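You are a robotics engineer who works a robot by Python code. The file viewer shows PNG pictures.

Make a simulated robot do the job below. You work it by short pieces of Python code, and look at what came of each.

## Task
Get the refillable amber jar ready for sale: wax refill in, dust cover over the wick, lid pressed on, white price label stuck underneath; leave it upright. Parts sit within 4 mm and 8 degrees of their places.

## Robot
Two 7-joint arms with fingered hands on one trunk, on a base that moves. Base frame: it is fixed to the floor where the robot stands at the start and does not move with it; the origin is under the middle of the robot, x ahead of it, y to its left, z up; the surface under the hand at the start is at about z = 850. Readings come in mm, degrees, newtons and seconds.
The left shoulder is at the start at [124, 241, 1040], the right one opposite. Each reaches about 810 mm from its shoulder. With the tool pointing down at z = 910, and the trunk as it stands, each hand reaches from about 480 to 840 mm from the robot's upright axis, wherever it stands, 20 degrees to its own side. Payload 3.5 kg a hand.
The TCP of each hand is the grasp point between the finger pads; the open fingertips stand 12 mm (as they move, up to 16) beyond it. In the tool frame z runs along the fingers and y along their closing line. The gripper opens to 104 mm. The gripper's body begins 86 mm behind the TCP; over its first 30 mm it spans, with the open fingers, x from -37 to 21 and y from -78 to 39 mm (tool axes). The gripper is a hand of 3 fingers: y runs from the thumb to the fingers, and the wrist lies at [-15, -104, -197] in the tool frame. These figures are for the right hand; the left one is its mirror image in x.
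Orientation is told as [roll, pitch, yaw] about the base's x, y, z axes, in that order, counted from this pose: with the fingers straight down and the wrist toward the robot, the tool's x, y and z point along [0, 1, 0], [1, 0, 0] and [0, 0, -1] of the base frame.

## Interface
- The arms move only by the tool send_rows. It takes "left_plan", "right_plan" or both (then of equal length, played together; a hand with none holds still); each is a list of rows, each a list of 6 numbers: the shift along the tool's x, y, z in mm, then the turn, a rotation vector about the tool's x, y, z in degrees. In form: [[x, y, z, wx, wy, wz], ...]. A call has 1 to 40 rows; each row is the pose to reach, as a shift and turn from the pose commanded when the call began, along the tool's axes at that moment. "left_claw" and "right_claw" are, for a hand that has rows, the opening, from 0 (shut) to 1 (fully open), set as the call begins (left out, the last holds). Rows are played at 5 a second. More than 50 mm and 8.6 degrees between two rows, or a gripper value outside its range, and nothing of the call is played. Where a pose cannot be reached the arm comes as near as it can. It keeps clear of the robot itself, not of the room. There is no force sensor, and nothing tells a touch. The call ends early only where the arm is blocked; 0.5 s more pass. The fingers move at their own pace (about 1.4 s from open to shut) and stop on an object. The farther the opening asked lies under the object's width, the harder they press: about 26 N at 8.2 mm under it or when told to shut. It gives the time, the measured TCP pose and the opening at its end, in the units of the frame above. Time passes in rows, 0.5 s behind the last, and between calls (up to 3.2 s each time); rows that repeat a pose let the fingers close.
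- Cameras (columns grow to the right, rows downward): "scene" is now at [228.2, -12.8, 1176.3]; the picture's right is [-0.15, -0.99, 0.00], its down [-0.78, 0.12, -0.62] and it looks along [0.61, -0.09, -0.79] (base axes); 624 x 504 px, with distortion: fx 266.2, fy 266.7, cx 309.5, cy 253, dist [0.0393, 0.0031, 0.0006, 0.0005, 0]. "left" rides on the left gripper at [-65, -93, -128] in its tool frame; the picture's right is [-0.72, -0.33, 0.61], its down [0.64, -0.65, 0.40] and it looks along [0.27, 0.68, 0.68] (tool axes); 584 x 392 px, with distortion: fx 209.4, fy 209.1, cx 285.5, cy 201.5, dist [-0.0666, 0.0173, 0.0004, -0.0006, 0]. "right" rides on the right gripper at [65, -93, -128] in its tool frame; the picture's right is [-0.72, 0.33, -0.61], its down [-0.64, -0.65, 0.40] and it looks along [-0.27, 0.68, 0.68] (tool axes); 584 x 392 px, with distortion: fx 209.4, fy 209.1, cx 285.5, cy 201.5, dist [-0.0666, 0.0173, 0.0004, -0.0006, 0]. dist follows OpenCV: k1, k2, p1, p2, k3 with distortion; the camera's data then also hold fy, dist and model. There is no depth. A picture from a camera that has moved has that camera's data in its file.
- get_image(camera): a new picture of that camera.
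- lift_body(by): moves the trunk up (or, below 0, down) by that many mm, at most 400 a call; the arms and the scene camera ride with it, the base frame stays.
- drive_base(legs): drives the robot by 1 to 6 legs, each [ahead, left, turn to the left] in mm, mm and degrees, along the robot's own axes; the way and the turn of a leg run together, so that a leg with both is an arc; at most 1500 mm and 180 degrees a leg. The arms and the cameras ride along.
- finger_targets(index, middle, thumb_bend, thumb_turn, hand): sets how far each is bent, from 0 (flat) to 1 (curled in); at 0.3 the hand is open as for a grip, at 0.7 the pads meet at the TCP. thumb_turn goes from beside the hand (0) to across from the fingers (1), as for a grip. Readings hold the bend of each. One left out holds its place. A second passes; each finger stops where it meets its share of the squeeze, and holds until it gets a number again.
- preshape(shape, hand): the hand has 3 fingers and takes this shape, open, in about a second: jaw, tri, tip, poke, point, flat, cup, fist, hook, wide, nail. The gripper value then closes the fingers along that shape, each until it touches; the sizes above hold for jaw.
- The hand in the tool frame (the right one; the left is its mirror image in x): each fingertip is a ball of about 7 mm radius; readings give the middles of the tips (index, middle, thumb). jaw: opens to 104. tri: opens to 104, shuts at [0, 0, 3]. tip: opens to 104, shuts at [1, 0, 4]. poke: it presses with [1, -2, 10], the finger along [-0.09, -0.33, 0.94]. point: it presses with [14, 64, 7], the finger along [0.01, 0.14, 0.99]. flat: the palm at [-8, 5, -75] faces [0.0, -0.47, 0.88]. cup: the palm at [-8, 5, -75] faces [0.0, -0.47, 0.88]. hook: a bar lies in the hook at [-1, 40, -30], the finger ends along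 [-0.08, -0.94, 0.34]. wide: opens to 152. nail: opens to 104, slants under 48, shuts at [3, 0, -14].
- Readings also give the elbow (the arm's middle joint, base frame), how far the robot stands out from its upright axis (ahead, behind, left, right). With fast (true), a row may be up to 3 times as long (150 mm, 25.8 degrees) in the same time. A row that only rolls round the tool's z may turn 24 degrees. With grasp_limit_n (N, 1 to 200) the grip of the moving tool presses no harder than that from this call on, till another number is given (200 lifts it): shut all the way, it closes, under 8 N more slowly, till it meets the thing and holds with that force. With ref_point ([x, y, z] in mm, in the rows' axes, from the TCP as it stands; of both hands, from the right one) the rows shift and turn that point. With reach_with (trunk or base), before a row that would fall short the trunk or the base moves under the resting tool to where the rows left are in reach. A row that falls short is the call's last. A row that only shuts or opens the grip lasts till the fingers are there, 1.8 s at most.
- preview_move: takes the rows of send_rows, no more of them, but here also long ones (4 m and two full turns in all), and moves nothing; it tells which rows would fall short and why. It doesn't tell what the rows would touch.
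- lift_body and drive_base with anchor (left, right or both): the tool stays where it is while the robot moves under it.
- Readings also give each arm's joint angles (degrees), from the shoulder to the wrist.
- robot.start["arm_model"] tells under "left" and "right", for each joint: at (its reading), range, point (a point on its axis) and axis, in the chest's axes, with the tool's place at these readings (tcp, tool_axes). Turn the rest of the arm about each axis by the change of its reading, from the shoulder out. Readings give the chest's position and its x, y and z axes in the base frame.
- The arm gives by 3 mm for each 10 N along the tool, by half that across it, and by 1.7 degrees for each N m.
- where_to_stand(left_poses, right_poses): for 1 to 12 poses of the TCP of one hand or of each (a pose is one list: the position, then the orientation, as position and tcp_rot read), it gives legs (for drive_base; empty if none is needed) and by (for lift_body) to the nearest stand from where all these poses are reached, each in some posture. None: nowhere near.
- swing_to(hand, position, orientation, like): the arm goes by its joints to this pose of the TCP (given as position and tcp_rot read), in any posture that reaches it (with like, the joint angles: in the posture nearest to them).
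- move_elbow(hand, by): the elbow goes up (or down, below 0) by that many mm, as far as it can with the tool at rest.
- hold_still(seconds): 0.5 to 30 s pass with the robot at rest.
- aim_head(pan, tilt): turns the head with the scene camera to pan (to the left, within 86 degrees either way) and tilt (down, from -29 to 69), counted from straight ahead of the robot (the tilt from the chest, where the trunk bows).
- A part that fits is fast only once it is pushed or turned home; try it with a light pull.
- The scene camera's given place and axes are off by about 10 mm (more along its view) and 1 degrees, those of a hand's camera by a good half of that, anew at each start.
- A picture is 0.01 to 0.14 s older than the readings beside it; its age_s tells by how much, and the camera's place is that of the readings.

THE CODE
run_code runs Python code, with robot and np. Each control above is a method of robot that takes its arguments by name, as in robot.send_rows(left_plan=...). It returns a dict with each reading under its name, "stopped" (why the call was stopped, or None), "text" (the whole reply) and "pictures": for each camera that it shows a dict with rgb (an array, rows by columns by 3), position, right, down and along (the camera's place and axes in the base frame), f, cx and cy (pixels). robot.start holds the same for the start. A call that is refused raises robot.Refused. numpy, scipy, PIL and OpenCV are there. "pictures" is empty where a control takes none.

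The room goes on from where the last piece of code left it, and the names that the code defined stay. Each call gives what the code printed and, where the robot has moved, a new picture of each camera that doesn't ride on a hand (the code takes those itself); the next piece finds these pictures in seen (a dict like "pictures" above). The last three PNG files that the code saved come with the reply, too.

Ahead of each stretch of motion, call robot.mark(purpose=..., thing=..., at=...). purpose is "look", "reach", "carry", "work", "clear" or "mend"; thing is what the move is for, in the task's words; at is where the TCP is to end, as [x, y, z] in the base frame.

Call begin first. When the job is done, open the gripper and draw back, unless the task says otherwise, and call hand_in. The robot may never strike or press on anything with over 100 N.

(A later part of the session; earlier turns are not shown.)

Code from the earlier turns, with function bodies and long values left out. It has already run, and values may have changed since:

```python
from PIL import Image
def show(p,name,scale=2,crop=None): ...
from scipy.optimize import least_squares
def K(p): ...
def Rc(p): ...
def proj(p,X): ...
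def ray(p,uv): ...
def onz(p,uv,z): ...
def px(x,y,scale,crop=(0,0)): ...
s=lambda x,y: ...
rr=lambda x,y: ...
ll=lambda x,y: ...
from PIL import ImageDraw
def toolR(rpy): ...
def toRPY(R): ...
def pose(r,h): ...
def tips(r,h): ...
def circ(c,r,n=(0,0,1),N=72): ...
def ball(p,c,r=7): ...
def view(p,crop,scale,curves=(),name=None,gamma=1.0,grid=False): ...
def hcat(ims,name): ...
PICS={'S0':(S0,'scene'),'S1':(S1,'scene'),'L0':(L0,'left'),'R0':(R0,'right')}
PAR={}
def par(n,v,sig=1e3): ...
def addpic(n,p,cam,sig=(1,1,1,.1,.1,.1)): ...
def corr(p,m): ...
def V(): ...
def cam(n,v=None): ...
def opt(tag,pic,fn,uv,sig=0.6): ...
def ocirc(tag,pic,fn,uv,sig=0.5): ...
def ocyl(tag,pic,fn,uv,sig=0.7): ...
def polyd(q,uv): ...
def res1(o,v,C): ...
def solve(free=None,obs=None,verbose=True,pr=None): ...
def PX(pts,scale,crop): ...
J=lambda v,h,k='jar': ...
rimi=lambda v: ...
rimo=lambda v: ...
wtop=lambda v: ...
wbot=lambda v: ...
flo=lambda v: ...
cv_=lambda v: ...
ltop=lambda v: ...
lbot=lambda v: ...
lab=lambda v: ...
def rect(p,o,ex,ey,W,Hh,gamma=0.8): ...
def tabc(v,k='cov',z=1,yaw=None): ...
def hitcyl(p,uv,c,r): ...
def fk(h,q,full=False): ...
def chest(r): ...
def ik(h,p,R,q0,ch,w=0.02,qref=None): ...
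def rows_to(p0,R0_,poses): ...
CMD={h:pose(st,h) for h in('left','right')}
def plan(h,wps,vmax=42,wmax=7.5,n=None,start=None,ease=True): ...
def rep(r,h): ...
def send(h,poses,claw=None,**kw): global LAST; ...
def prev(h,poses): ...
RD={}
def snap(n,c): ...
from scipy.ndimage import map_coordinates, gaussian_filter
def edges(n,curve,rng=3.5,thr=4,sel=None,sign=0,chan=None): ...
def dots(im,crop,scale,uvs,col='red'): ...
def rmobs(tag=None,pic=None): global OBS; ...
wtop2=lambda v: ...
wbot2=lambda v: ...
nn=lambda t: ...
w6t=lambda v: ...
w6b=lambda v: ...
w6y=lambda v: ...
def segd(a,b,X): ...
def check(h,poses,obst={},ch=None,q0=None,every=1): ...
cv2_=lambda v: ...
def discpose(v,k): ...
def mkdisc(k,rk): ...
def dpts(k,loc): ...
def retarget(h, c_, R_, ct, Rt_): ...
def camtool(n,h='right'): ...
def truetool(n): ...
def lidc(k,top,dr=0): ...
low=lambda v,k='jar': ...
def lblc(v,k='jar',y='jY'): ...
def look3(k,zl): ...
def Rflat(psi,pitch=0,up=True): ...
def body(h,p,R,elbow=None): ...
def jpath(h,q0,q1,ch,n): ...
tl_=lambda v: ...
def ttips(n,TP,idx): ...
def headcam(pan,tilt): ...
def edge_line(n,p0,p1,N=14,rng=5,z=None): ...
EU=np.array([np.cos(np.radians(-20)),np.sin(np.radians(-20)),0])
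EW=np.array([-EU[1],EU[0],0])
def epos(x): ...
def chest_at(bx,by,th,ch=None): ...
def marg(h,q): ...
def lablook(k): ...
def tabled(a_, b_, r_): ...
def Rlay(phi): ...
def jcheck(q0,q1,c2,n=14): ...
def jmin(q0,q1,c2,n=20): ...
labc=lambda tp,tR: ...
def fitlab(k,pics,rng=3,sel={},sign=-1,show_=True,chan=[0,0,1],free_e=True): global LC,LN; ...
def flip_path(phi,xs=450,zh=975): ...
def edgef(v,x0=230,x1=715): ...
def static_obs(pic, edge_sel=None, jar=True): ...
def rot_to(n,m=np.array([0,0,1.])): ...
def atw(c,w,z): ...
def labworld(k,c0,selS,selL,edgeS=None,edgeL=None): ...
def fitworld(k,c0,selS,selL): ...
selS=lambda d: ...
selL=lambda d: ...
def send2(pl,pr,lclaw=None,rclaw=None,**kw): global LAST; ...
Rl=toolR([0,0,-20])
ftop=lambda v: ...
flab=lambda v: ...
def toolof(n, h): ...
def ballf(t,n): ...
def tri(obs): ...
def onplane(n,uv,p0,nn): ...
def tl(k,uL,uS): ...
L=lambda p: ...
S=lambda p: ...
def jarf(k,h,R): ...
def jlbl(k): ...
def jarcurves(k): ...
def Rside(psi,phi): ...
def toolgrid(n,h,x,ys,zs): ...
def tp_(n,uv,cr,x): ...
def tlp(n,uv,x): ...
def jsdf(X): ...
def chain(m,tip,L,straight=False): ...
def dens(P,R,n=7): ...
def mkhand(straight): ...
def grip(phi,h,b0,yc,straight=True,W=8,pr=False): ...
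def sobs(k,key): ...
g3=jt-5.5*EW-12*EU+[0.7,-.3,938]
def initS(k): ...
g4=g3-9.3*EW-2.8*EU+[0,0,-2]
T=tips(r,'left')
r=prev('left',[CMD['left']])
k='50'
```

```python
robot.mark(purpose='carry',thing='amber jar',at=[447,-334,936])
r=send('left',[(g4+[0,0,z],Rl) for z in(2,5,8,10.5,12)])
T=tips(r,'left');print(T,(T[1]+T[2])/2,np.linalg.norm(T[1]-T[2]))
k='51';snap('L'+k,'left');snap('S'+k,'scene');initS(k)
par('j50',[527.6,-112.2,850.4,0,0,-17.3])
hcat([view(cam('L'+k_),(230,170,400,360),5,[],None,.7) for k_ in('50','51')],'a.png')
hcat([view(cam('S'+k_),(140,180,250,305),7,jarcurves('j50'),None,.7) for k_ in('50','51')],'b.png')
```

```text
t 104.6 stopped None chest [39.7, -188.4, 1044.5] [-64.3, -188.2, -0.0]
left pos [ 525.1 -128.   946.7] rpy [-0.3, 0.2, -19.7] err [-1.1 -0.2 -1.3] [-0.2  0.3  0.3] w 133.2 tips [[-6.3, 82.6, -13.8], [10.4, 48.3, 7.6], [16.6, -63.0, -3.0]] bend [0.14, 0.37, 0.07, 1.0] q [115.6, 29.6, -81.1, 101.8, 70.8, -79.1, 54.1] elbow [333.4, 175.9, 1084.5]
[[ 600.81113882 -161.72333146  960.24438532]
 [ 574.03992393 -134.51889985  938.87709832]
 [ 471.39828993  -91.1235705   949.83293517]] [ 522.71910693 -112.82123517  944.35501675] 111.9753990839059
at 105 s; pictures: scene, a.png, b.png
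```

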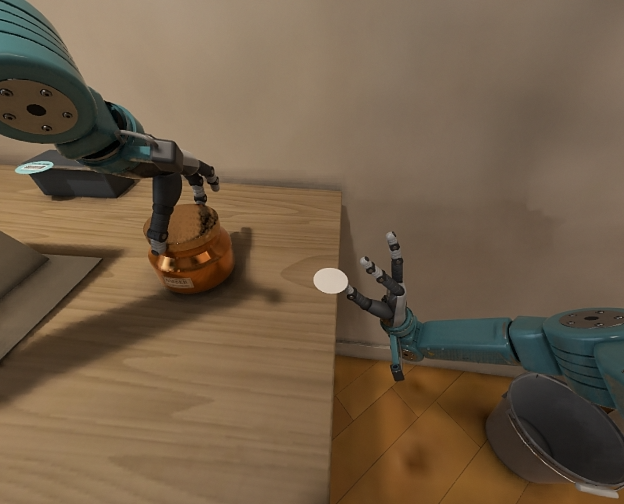

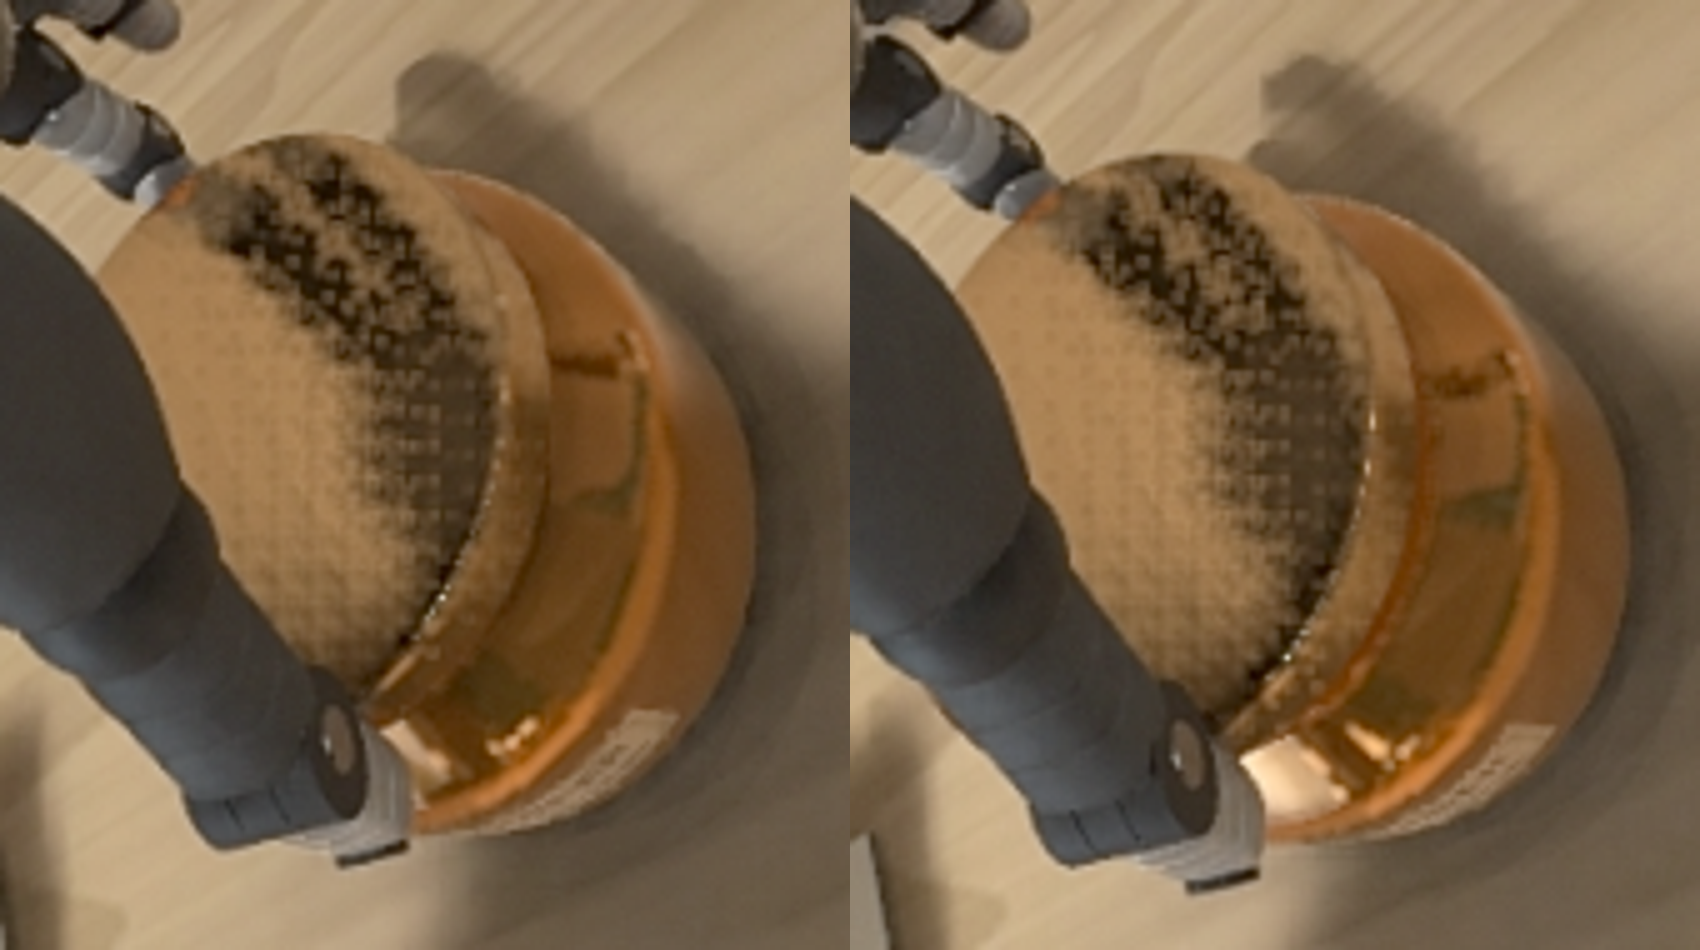

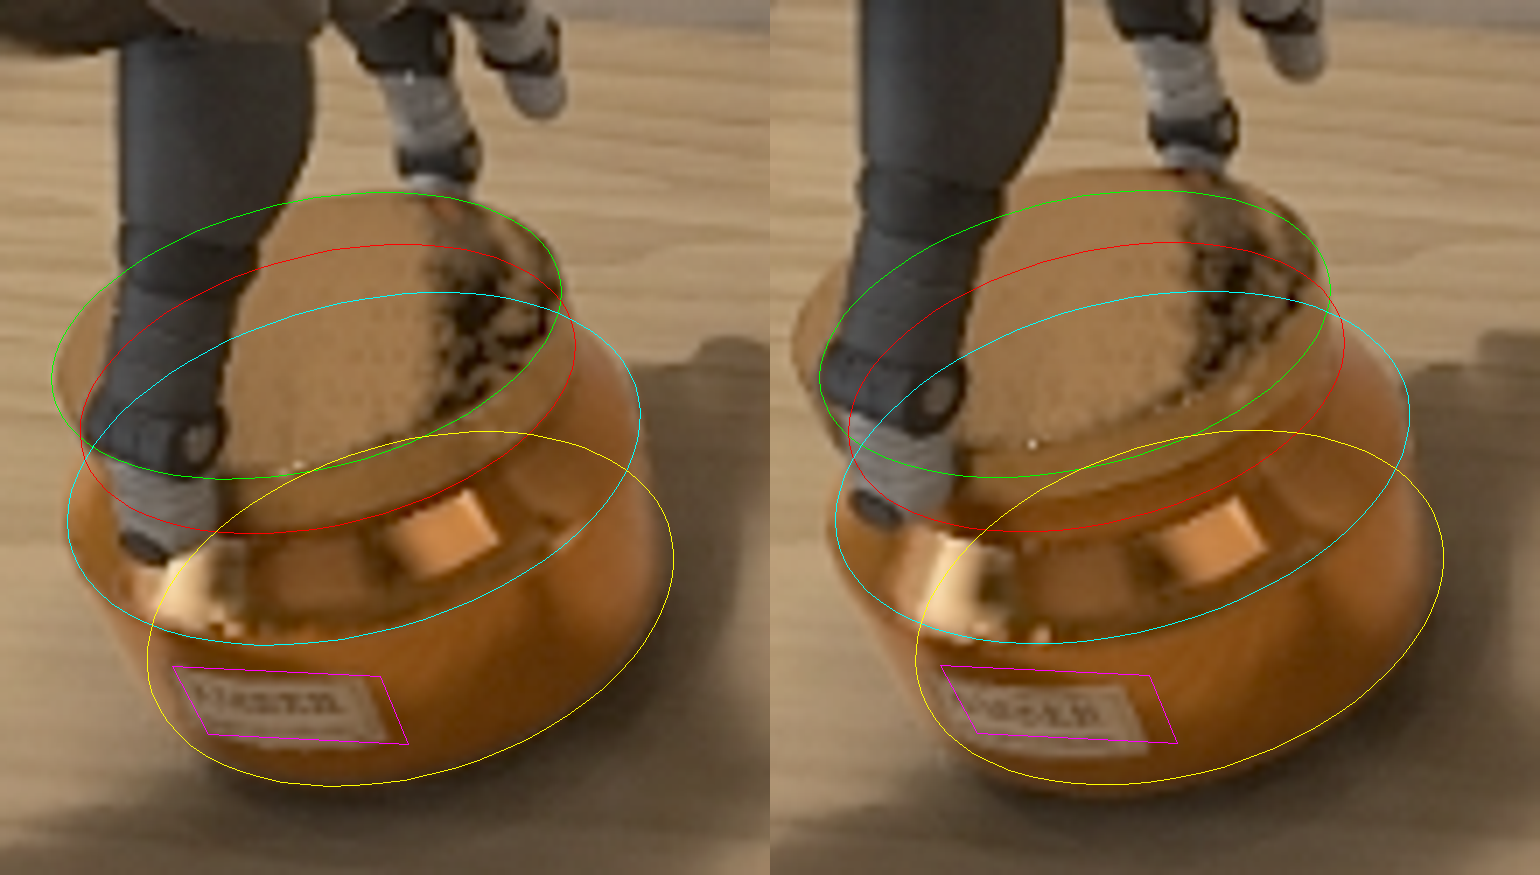

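```python
print(list(PICS.keys()))
for n in PICS:
    if n in RD and n[1:] in('21','22','23','24','25','26','27'):
        r=RD[n];print(n,r['time_s'],r['right_position'],r['right_tcp_rot'],r['right_grip_width'],r['right_fingertips'],r['left_position'])
```

```text
['S0', 'S1', 'L0', 'R0', 'R1', 'S2', 'L1', 'R2', 'S3', 'L2', 'R3', 'S4', 'R4', 'R5', 'S5', 'R6', 'S6', 'L6', 'R7', 'S7', 'L7', 'R8', 'S8', 'R9', 'S9', 'L9', 'R10', 'R11', 'S11', 'R12', 'R13', 'S13', 'L13', 'R14', 'S14', 'L14', 'R15', 'R16', 'S16', 'R17', 'S17', 'L17', 'R18', 'S18', 'L18', 'R19', 'S19', 'R20', 'S20', 'R21', 'S21', 'L21', 'R22', 'S22', 'L22', 'R23', 'S23', 'L23', 'R24', 'S24', 'L24', 'R25', 'S25', 'L25', 'R26', 'S26', 'L26', 'R27', 'S27', 'L27', 'S28', 'R29', 'S29', 'L29', 'R30', 'S30', 'L30', 'R31', 'R32', 'S32', 'L32', 'R33', 'S33', 'L33', 'R34', 'S34', 'L34', 'R35', 'S35', 'L35', 'R36', 'S36', 'L36', 'R37', 'S37', 'L37', 'R38', 'S38', 'L38', 'R39', 'S39', 'L39', 'R40', 'S40', 'L40', 'L41', 'S41', 'L42', 'S42', 'L43', 'S43', 'L44', 'S44', 'L45', 'S45', 'L46', 'S46', 'L47', 'S47', 'L48', 'S48', 'L49', 'S49', 'L50', 'S50', 'L51', 'S51']
R21 41.4 [545.0, -122.3, 962.6] [0.1, 0.1, 70.1] 95.0 [[6.3, 55.2, 4.4], [-11.7, 54.2, 4.2], [-0.2, -54.8, 3.3]] [486.0, 182.3, 1187.0]
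S21 41.4 [545.0, -122.3, 962.6] [0.1, 0.1, 70.1] 95.0 [[6.3, 55.2, 4.4], [-11.7, 54.2, 4.2], [-0.2, -54.8, 3.3]] [486.0, 182.3, 1187.0]
L21 41.4 [545.0, -122.3, 962.6] [0.1, 0.1, 70.1] 95.0 [[6.3, 55.2, 4.4], [-11.7, 54.2, 4.2], [-0.2, -54.8, 3.3]] [486.0, 182.3, 1187.0]
R22 43.3 [547.1, -120.8, 943.8] [3.2, -0.2, 70.1] 95.0 [[6.3, 55.2, 4.4], [-11.7, 54.2, 4.2], [-0.2, -54.8, 3.3]] [485.8, 182.5, 1187.0]
S22 43.3 [547.1, -120.8, 943.8] [3.2, -0.2, 70.1] 95.0 [[6.3, 55.2, 4.4], [-11.7, 54.2, 4.2], [-0.2, -54.8, 3.3]] [485.8, 182.5, 1187.0]
L22 43.3 [547.1, -120.8, 943.8] [3.2, -0.2, 70.1] 95.0 [[6.3, 55.2, 4.4], [-11.7, 54.2, 4.2], [-0.2, -54.8, 3.3]] [485.8, 182.5, 1187.0]
R23 44.3 [546.5, -119.5, 942.3] [2.9, -0.3, 70.0] 94.5 [[6.3, 55.2, 4.4], [-11.7, 54.2, 4.2], [-1.0, -56.3, 3.3]] [484.9, 181.3, 1188.5]
S23 44.3 [546.5, -119.5, 942.3] [2.9, -0.3, 70.0] 94.5 [[6.3, 55.2, 4.4], [-11.7, 54.2, 4.2], [-1.0, -56.3, 3.3]] [484.9, 181.3, 1188.5]
L23 44.3 [546.5, -119.5, 942.3] [2.9, -0.3, 70.0] 94.5 [[6.3, 55.2, 4.4], [-11.7, 54.2, 4.2], [-1.0, -56.3, 3.3]] [484.9, 181.3, 1188.5]
R24 46.1 [545.4, -120.8, 950.6] [3.1, -0.2, 70.1] 94.1 [[5.9, 53.8, 3.8], [-11.7, 54.2, 4.2], [-1.0, -56.3, 3.3]] [485.4, 181.3, 1188.9]
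S24 46.1 [545.4, -120.8, 950.6] [3.1, -0.2, 70.1] 94.1 [[5.9, 53.8, 3.8], [-11.7, 54.2, 4.2], [-1.0, -56.3, 3.3]] [485.4, 181.3, 1188.9]
L24 46.1 [545.4, -120.8, 950.6] [3.1, -0.2, 70.1] 94.1 [[5.9, 53.8, 3.8], [-11.7, 54.2, 4.2], [-1.0, -56.3, 3.3]] [485.4, 181.3, 1188.9]
R25 49.5 [546.2, -121.8, 962.8] [0.4, 0.0, 70.1] 119.1 [[6.1, 65.8, -2.0], [-10.4, 67.3, 0.0], [0.1, -65.8, -3.2]] [485.8, 182.2, 1187.4]
S25 49.5 [546.2, -121.8, 962.8] [0.4, 0.0, 70.1] 119.1 [[6.1, 65.8, -2.0], [-10.4, 67.3, 0.0], [0.1, -65.8, -3.2]] [485.8, 182.2, 1187.4]
L25 49.5 [546.2, -121.8, 962.8] [0.4, 0.0, 70.1] 119.1 [[6.1, 65.8, -2.0], [-10.4, 67.3, 0.0], [0.1, -65.8, -3.2]] [485.8, 182.2, 1187.4]
R26 55.4 [545.1, -119.9, 954.8] [-0.1, -1.1, 69.9] 0.1 [[5.7, 0.6, 3.4], [-9.4, 1.3, 2.6], [-1.1, -2.4, 1.1]] [483.0, 182.3, 1188.8]
S26 55.4 [545.1, -119.9, 954.8] [-0.1, -1.1, 69.9] 0.1 [[5.7, 0.6, 3.4], [-9.4, 1.3, 2.6], [-1.1, -2.4, 1.1]] [483.0, 182.3, 1188.8]
L26 55.4 [545.1, -119.9, 954.8] [-0.1, -1.1, 69.9] 0.1 [[5.7, 0.6, 3.4], [-9.4, 1.3, 2.6], [-1.1, -2.4, 1.1]] [483.0, 182.3, 1188.8]
R27 61.1 [746.3, 89.2, 924.1] [-78.1, 89.9, 138.0] 30.1 [[6.1, 22.2, 3.8], [-11.2, 21.8, 3.3], [0.8, -23.0, 3.2]] [484.8, 182.3, 1187.2]
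S27 61.1 [746.3, 89.2, 924.1] [-78.1, 89.9, 138.0] 30.1 [[6.1, 22.2, 3.8], [-11.2, 21.8, 3.3], [0.8, -23.0, 3.2]] [484.8, 182.3, 1187.2]
L27 61.1 [746.3, 89.2, 924.1] [-78.1, 89.9, 138.0] 30.1 [[6.1, 22.2, 3.8], [-11.2, 21.8, 3.3], [0.8, -23.0, 3.2]] [484.8, 182.3, 1187.2]
at 105 s; pictures: none, as the robot has not moved
```

```python
v=V()
def around(n,P,w,h,s,curves=(),g=.7):
    u=proj(cam(n),P)[0];cr=(int(u[0]-w),int(u[1]-h),int(u[0]+w),int(u[1]+h));im=view(cam(n),cr,s,curves,None,g);ImageDraw.Draw(im).text((5,5),n,fill='white');return im
def vcat(ims,name=None):
    W=max(i.width for i in ims);o=Image.new('RGB',(W,sum(i.height for i in ims)));y=0
    for i in ims:o.paste(i,(0,y));y+=i.height
    if name:o.save(name)
    return o
def hc(ims):
    o=Image.new('RGB',(sum(i.width for i in ims),max(i.height for i in ims)));x=0
    for i in ims:o.paste(i,(x,0));x+=i.width
    return o
P=J(v,70)
vcat([hc([around(n,P,48,48,6.3) for n in row]) for row in(('S20','S22','S23'),('S24','S25','S26'))],'a.png')
vcat([hc([around(n,P,95,95,3.2) for n in row]) for row in(('R20','R22','R23'),('R24','R25','R26'))],'b.png')
view(cam('S0'),(0,0,624,504),2,[],'c.png');
```

```text
at 105 s; pictures: a.png, b.png, c.png
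```

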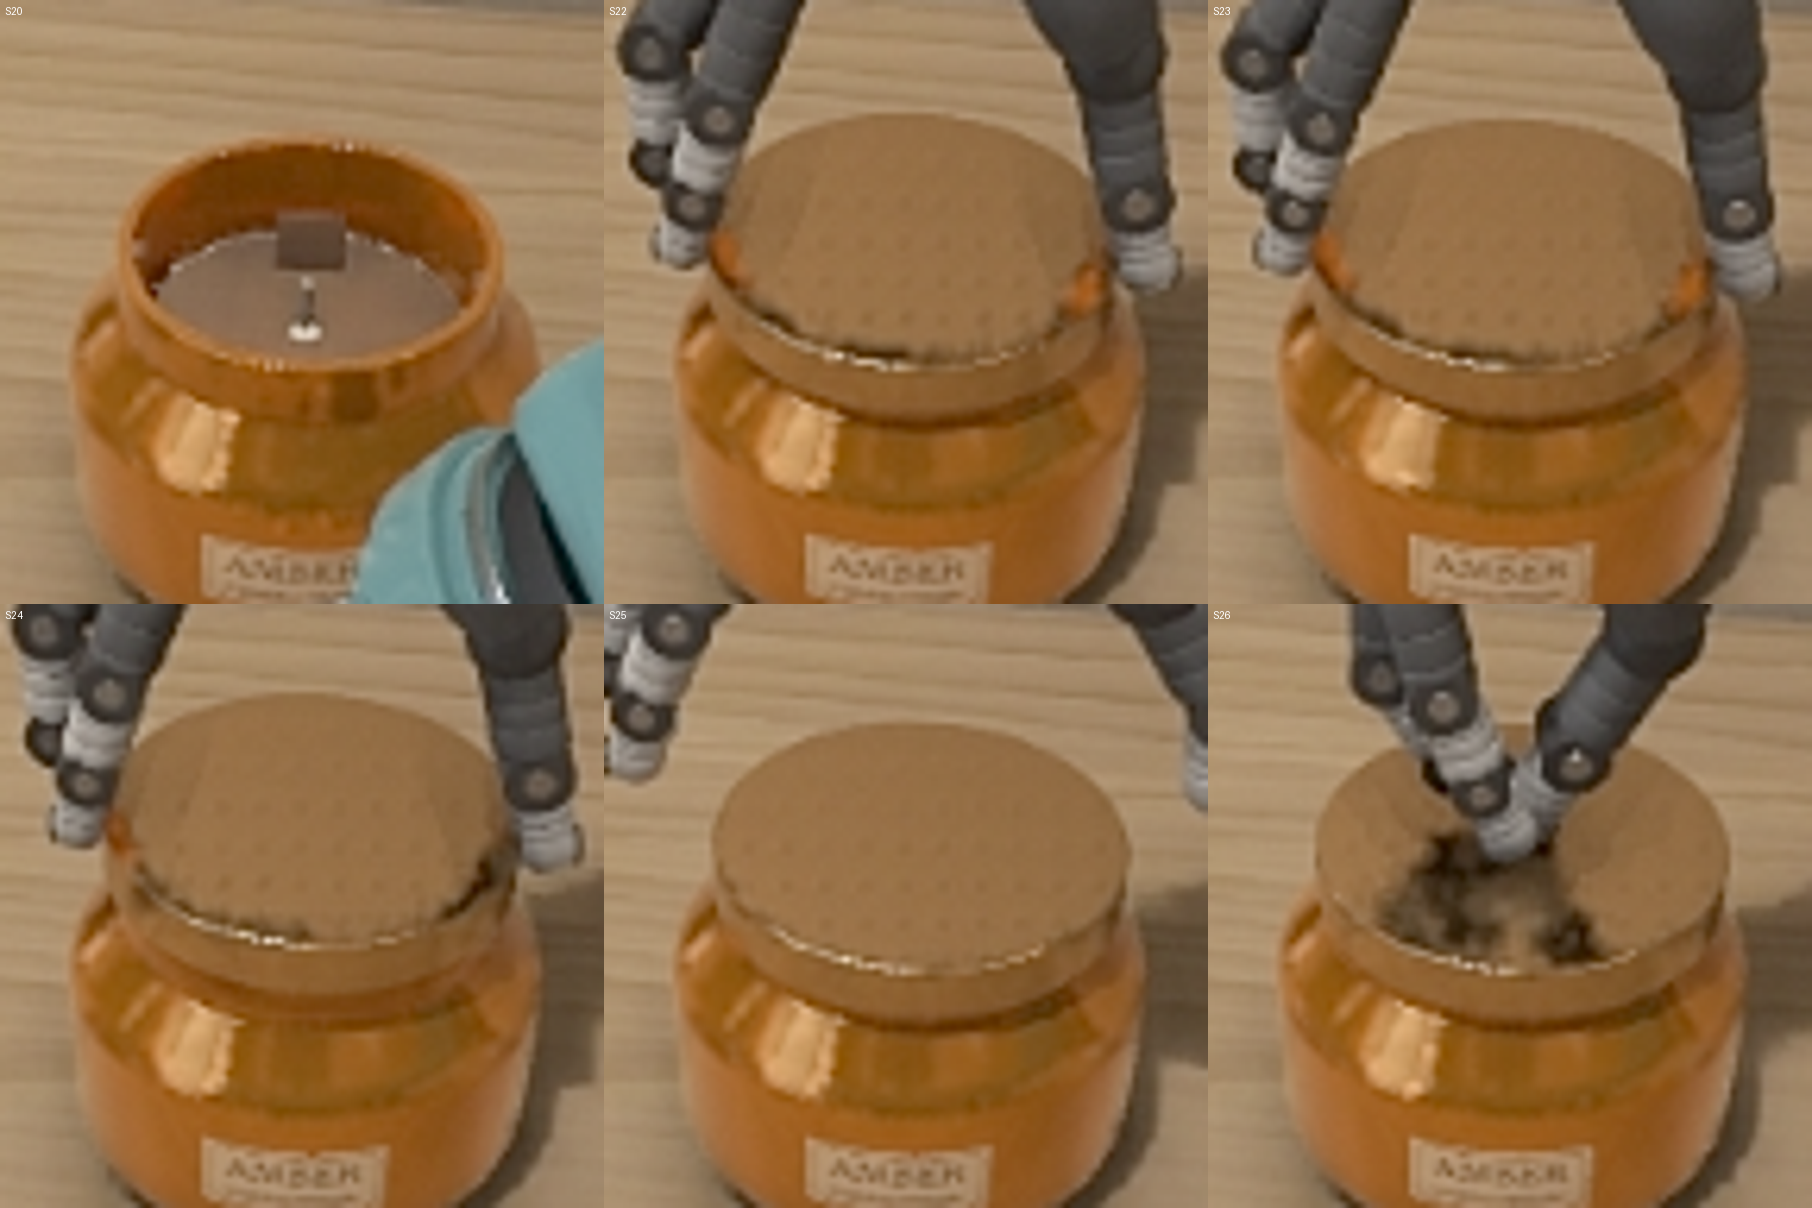

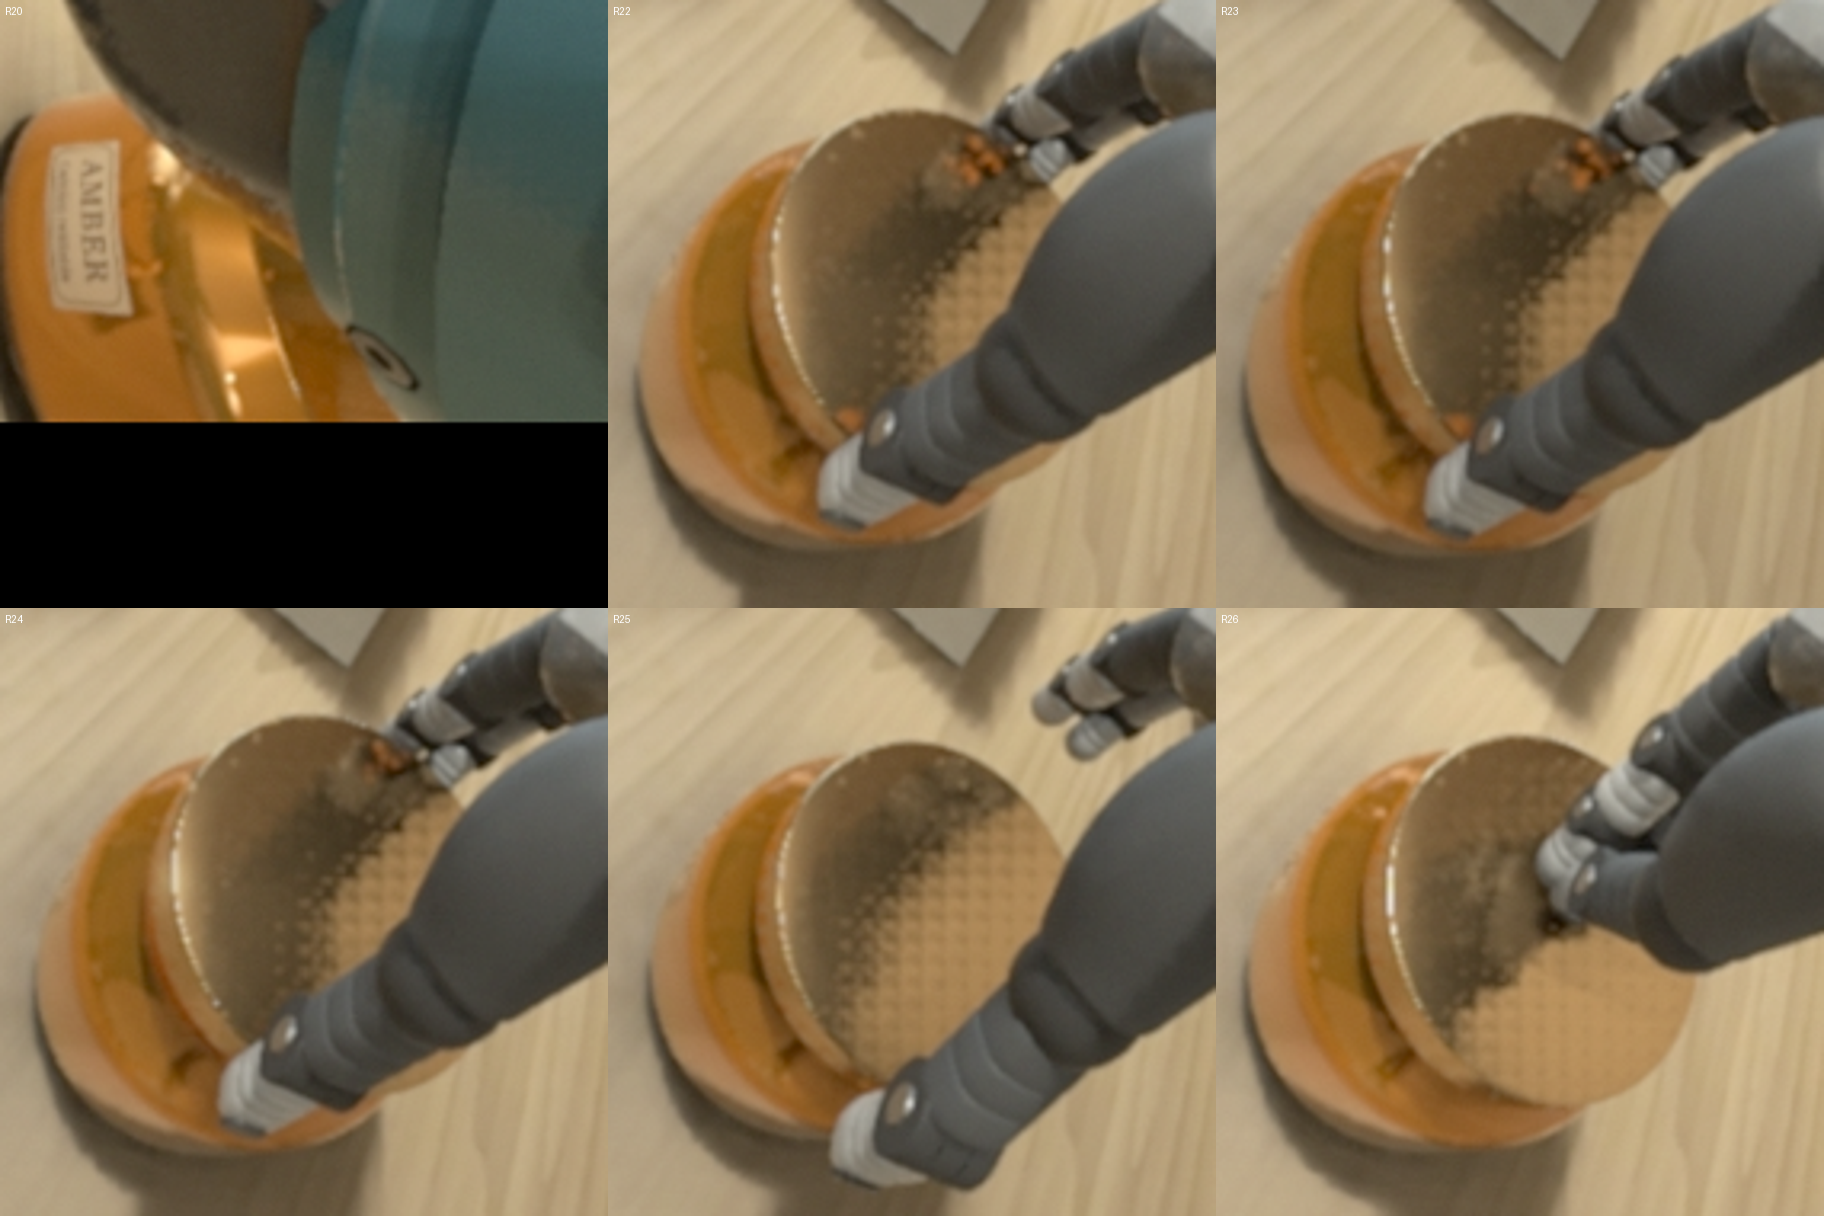

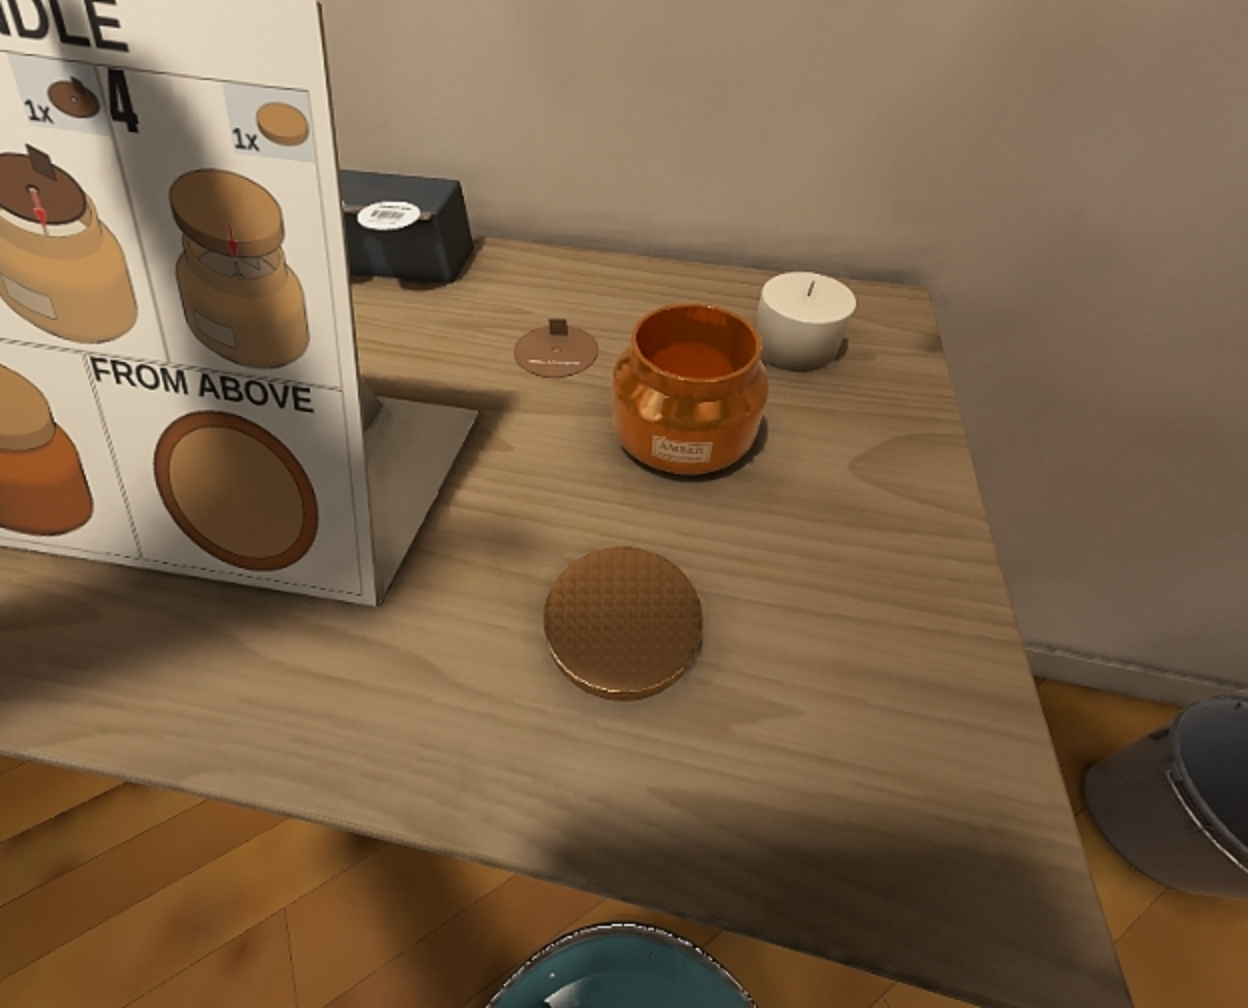

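```python
def rect(n,c,z,half=52,res=.4):
    p=cam(n);g_=np.arange(-half,half,res);X,Y=np.meshgrid(g_,g_)
    P=np.c_[c[0]+X.ravel(),c[1]+Y.ravel(),np.full(X.size,z)];uv=proj(p,P)
    img=np.stack([map_coordinates(p['rgb'][...,i].astype(float),[uv[:,1],uv[:,0]],order=3).reshape(X.shape) for i in range(3)],-1)
    return img,X,Y
cs={'40':(546.3,-120.6,943.5),'41':(545.5,-120.5,943.5),'42':(543.5,-119.5,944.5),'43':(543.5,-119,943.5),'44':(543.5,-119,944.5),'45':(544,-118.7,943.5),'46':(543.5,-118.7,943.5),'48':(543.5,-118.7,943.5),'49':(531.5,-113.6,943.5),'50':(527.6,-112.2,943.5),'51':(522.7,-112.3,954)}
ims=[]
for k,c in cs.items():
    img,X,Y=rect('L'+k,c,c[2]);gr=np.log(img.mean(2)+5);hp=gaussian_filter(gr,1.2)-gaussian_filter(gr,6)
    sm=gaussian_filter(img,(3,3,0));m=(np.hypot(X,Y)<45)&(sm[...,0]>sm[...,2]*1.35)
    m=gaussian_filter(m.astype(float),4)>.9;hp=np.clip(hp,-.04,.04)*m
    best=[]
    x,y,w=X[m],Y[m],hp[m]
    F=np.abs(np.fft.fftshift(np.fft.fft2(hp,(2048,2048))));fr=np.fft.fftshift(np.fft.fftfreq(2048,.4));FX,FY=np.meshgrid(fr,fr);FR=np.hypot(FX,FY);A=np.degrees(np.arctan2(FY,FX))
    for a0 in(0,90):
        mm=(FR>1/7.5)&(FR<1/4.5)&(A>=a0-45)&(A<a0+45);i=np.argmax(F*mm);best.append((round(A.ravel()[i]-a0,1),round(1/FR.ravel()[i],2)))
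    print(k,best)
    im=Image.fromarray(np.clip(img[::-1],0,255).astype(np.uint8));ImageDraw.Draw(im).text((3,3),k,fill='white');ims.append(im.resize((390,390)))
vcat([hc(ims[:4]),hc(ims[4:8]),hc(ims[8:])],'a.png');
```

```text
40 [(np.float64(39.7), np.float64(7.08)), (np.float64(27.8), np.float64(6.36))]
41 [(np.float64(44.4), np.float64(6.16)), (np.float64(26.9), np.float64(5.53))]
42 [(np.float64(44.0), np.float64(6.47)), (np.float64(27.3), np.float64(5.6))]
43 [(np.float64(43.8), np.float64(6.03)), (np.float64(28.0), np.float64(5.13))]
44 [(np.float64(43.7), np.float64(6.51)), (np.float64(28.4), np.float64(5.34))]
45 [(np.float64(44.7), np.float64(7.02)), (np.float64(23.8), np.float64(5.81))]
46 [(np.float64(44.6), np.float64(7.47)), (np.float64(24.5), np.float64(5.96))]
48 [(np.float64(5.1), np.float64(7.22)), (np.float64(27.4), np.float64(5.47))]
49 [(np.float64(44.6), np.float64(7.2)), (np.float64(-43.5), np.float64(7.42))]
50 [(np.float64(43.4), np.float64(6.4)), (np.float64(-43.6), np.float64(7.15))]
51 [(np.float64(44.7), np.float64(6.94)), (np.float64(-45.0), np.float64(6.9))]
at 105 s; pictures: a.png
```

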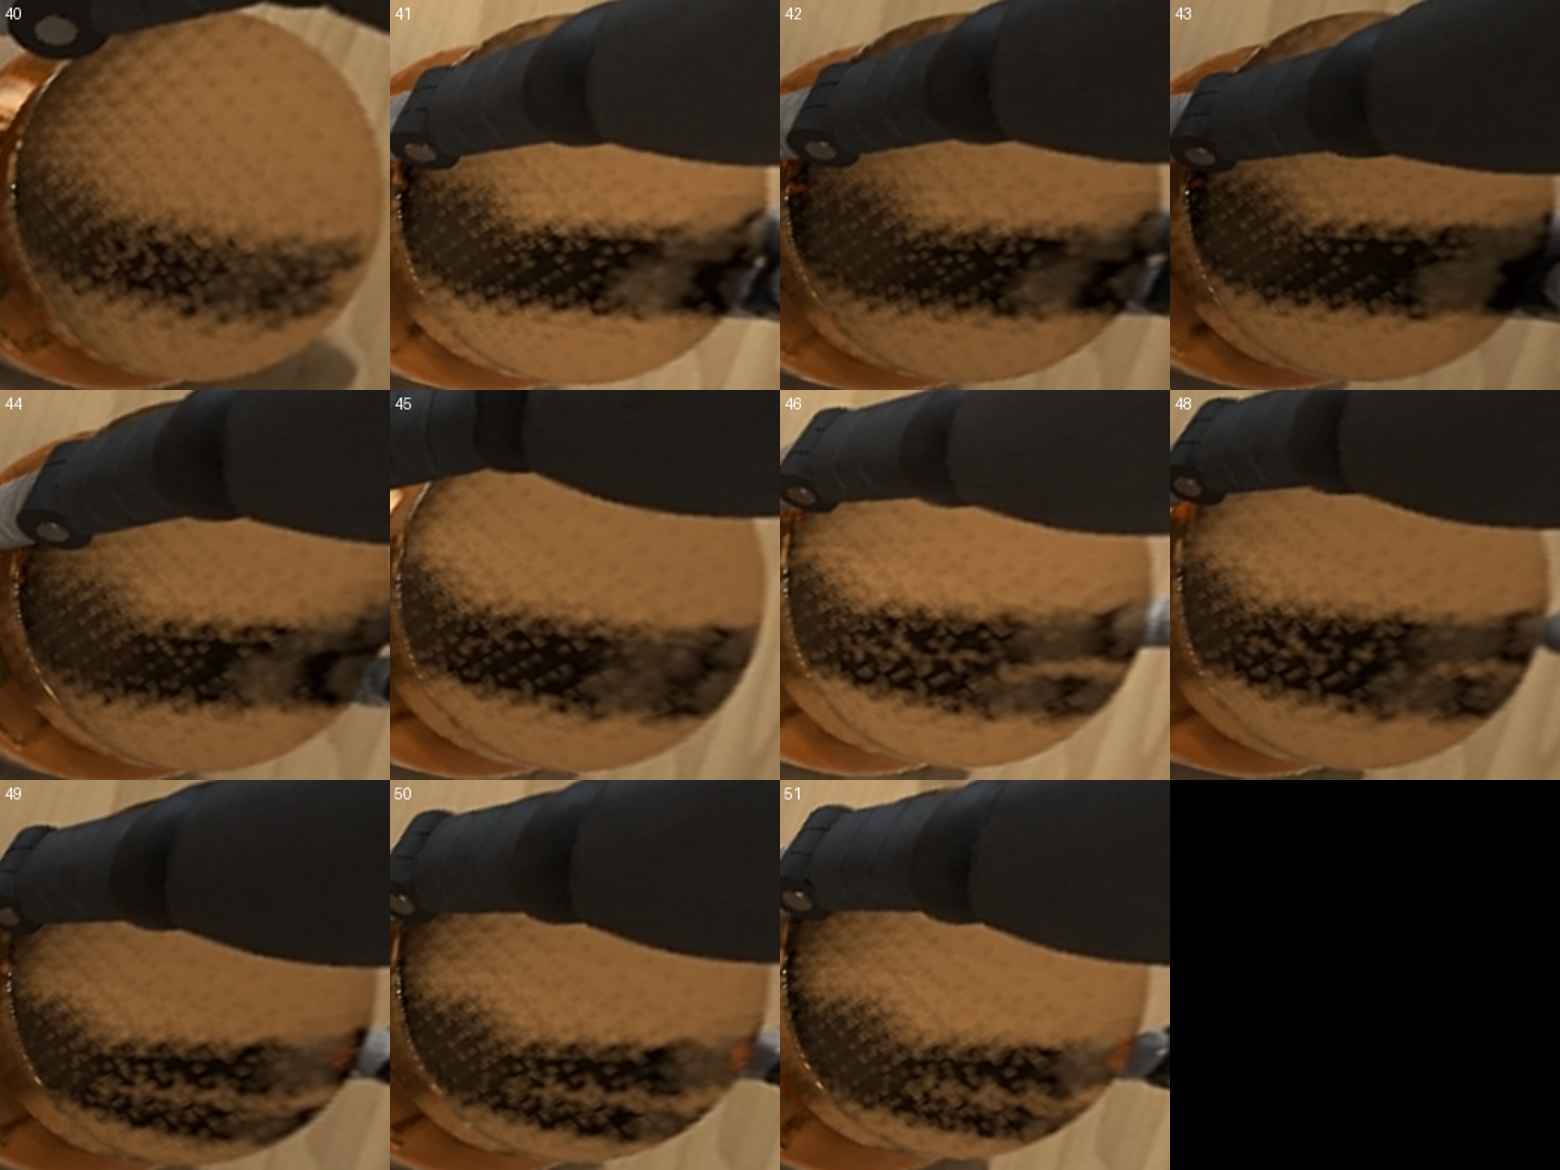

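```python
for k,c in cs.items():
    img,X,Y=rect('L'+k,c,c[2]);gr=np.log(img.mean(2)+5);hp=gaussian_filter(gr,1.0)-gaussian_filter(gr,4)
    sm=gaussian_filter(img,(3,3,0));m=(np.hypot(X,Y)<44)&(sm[...,0]>sm[...,2]*1.35)&(X<15)
    m=gaussian_filter((gaussian_filter(m.astype(float),4)>.9).astype(float),3);hp=np.clip(hp,-.025,.025)*m
    F=np.abs(np.fft.fftshift(np.fft.fft2(hp,(2048,2048))));best=[]
    for a0 in(-45,45):
      for lo,hi in((4.5,7.5),(2.2,3.6)):
        mm=(FR>1/hi)&(FR<1/lo)&(A>=a0-20)&(A<a0+20);i=np.argmax(F*mm);best.append((float(round(A.ravel()[i],1)),float(round(1/FR.ravel()[i],2)),int(F.ravel()[i])))
    print(k,best)
ims=[]
for k,c in cs.items():
    if k in('41','42','43','44'):continue
    n='S'+k
    if k=='40': pass
    a=np.radians(np.arange(105,215,.25));zs=np.arange(60,5,-.25);AA,ZZ=np.meshgrid(a,zs)
    P=np.c_[c[0]+60.2*np.cos(AA.ravel()),c[1]+60.2*np.sin(AA.ravel()),850.4+ZZ.ravel()];uv=proj(cam(n),P)
    img=np.stack([map_coordinates(cam(n)['rgb'][...,i].astype(float),[uv[:,1],uv[:,0]],order=3).reshape(AA.shape) for i in range(3)],-1)
    b=img[...,2];pr=gaussian_filter(b[(zs<40)&(zs>26)].mean(0),3);gd=np.gradient(pr);i0=gd[60:200].argmax()+60;i1=gd[240:400].argmin()+240
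    pz=gaussian_filter(b[:,i0+20:i1-20].mean(1),3);gz=np.gradient(pz)
    print(k,'label from',np.degrees(a[i0]).round(1),'to',np.degrees(a[i1]).round(1),'mid',(np.degrees(a[i0]+a[i1])/2-180).round(1),'z',zs[gz[30:120].argmax()+30],zs[gz[110:].argmin()+110])
    im=Image.fromarray(np.clip(img*1.4,0,255).astype(np.uint8));ImageDraw.Draw(im).text((3,3),k,fill='white');ims.append(im)
vcat([hc(ims[:4]),hc(ims[4:])],'a.png');
```

```text
40 [(-50.3, 5.68, 72), (-51.6, 3.18, 24), (39.7, 7.16, 59), (41.9, 3.53, 45)]
41 [(-62.4, 5.42, 72), (-54.3, 2.97, 19), (44.7, 6.26, 34), (46.5, 3.34, 22)]
42 [(-61.9, 5.43, 65), (-54.6, 3.02, 18), (44.4, 6.51, 39), (46.2, 3.36, 28)]
43 [(-61.4, 5.1, 63), (-56.2, 3.12, 19), (44.7, 6.07, 32), (46.7, 3.17, 20)]
44 [(-60.9, 5.3, 71), (-57.3, 3.28, 19), (44.0, 6.54, 36), (45.8, 3.38, 23)]
45 [(-64.1, 5.67, 71), (-56.5, 3.05, 25), (46.1, 7.47, 44), (47.0, 3.43, 27)]
46 [(-64.3, 5.81, 54), (-57.2, 3.1, 18), (46.1, 7.11, 43), (47.0, 3.43, 26)]
48 [(-62.6, 5.55, 64), (-57.1, 3.09, 19), (46.0, 6.94, 38), (46.7, 3.41, 27)]
49 [(-60.3, 5.27, 41), (-55.1, 2.74, 13), (44.7, 6.94, 44), (46.0, 3.33, 21)]
50 [(-60.7, 5.21, 47), (-53.5, 3.06, 13), (44.3, 6.58, 44), (46.0, 3.31, 22)]
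51 [(-60.3, 5.08, 41), (-54.6, 2.97, 15), (44.0, 6.94, 47), (44.8, 3.17, 25)]
40 label from 141.2 to 182.2 mid -18.2 z 46.75 25.75
45 label from 143.2 to 183.5 mid -16.6 z 48.5 27.25
46 label from 150.0 to 182.0 mid -14.0 z 47.0 25.75
48 label from 149.8 to 182.0 mid -14.1 z 47.25 25.75
49 label from 140.8 to 181.8 mid -18.8 z 47.0 26.0
50 label from 139.8 to 180.5 mid -19.9 z 46.0 25.0
51 label from 139.8 to 180.0 mid -20.1 z 49.25 27.5
at 105 s; pictures: a.png
```

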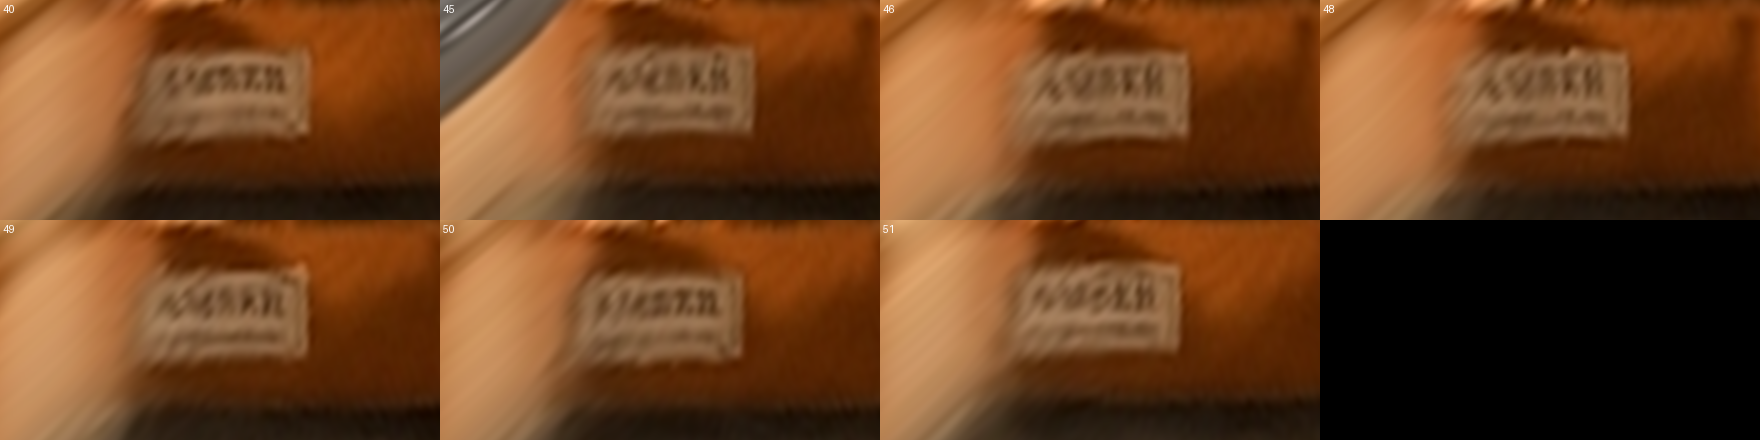

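```python
from scipy.optimize import minimize
def shift(n0,n1,box,ch=None):
    def g(n):
        a=PICS[n][0]['rgb'].astype(float);return gaussian_filter(a,(.5,.5,0))
    A0,A1=g(n0),g(n1);x0,y0,x1,y1=box;Y,X=np.mgrid[y0:y1,x0:x1]
    def s(Aa,dx,dy): return np.stack([map_coordinates(Aa[...,c],[Y+dy,X+dx],order=3) for c in range(3)],-1)
    T=s(A0,0,0)
    def f(p): 
        I=s(A1,p[0],p[1]);return (I*(T.sum()/I.sum())-T).ravel()
    return least_squares(f,[0.01,0.01],diff_step=None,x_scale=1).x.round(2)
boxes={'amber':(170,262,206,281),'bodyR':(225,240,242,268),'skirtR':(200,226,230,246),'lidR':(216,204,232,224),'lidL':(151,218,163,240),'bg(label)':(310,263,345,297)}
for a_,b_ in(('S41','S42'),('S43','S44'),('S44','S45'),('S43','S45')):
    print(a_,b_,{k:tuple(map(float,shift(a_,b_,b))) for k,b in boxes.items()})
c=cam('S44');P=np.array([544,-118.7,935.])
print('px per mm up',(proj(c,P+[0,0,1])-proj(c,P)).round(2),'per mm EU',(proj(c,P+EU)-proj(c,P)).round(2),'per mm EW',(proj(c,P+EW)-proj(c,P)).round(2))
vcat([hc([view(cam(n),(190,195,245,262),9,[],None,.7) for n in row]) for row in(('S41','S42','S43'),('S44','S45','S46'))],'a.png');
```

```text
S41 S42 {'amber': (-0.39, 0.73), 'bodyR': (-0.26, 0.02), 'skirtR': (-0.32, 0.69), 'lidR': (-0.38, 0.03), 'lidL': (-1.28, 0.2), 'bg(label)': (0.23, -0.02)}
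S43 S44 {'amber': (-0.25, 0.12), 'bodyR': (0.03, -0.8), 'skirtR': (0.1, -0.05), 'lidR': (-0.26, -0.15), 'lidL': (-1.14, -0.02), 'bg(label)': (0.16, 0.07)}
S44 S45 {'amber': (0.55, -0.18), 'bodyR': (-0.24, 1.26), 'skirtR': (-0.02, -0.02), 'lidR': (2.08, 0.62), 'lidL': (0.92, 0.43), 'bg(label)': (-0.02, -0.03)}
S43 S45 {'amber': (0.35, -0.03), 'bodyR': (-0.15, 0.32), 'skirtR': (0.04, -0.05), 'lidR': (2.06, 0.59), 'lidL': (0.95, 0.41), 'bg(label)': (0.14, 0.05)}
px per mm up [[-0.19 -0.52]] per mm EU [[ 0.28 -0.38]] per mm EW [[-0.63 -0.05]]
at 105 s; pictures: a.png
```

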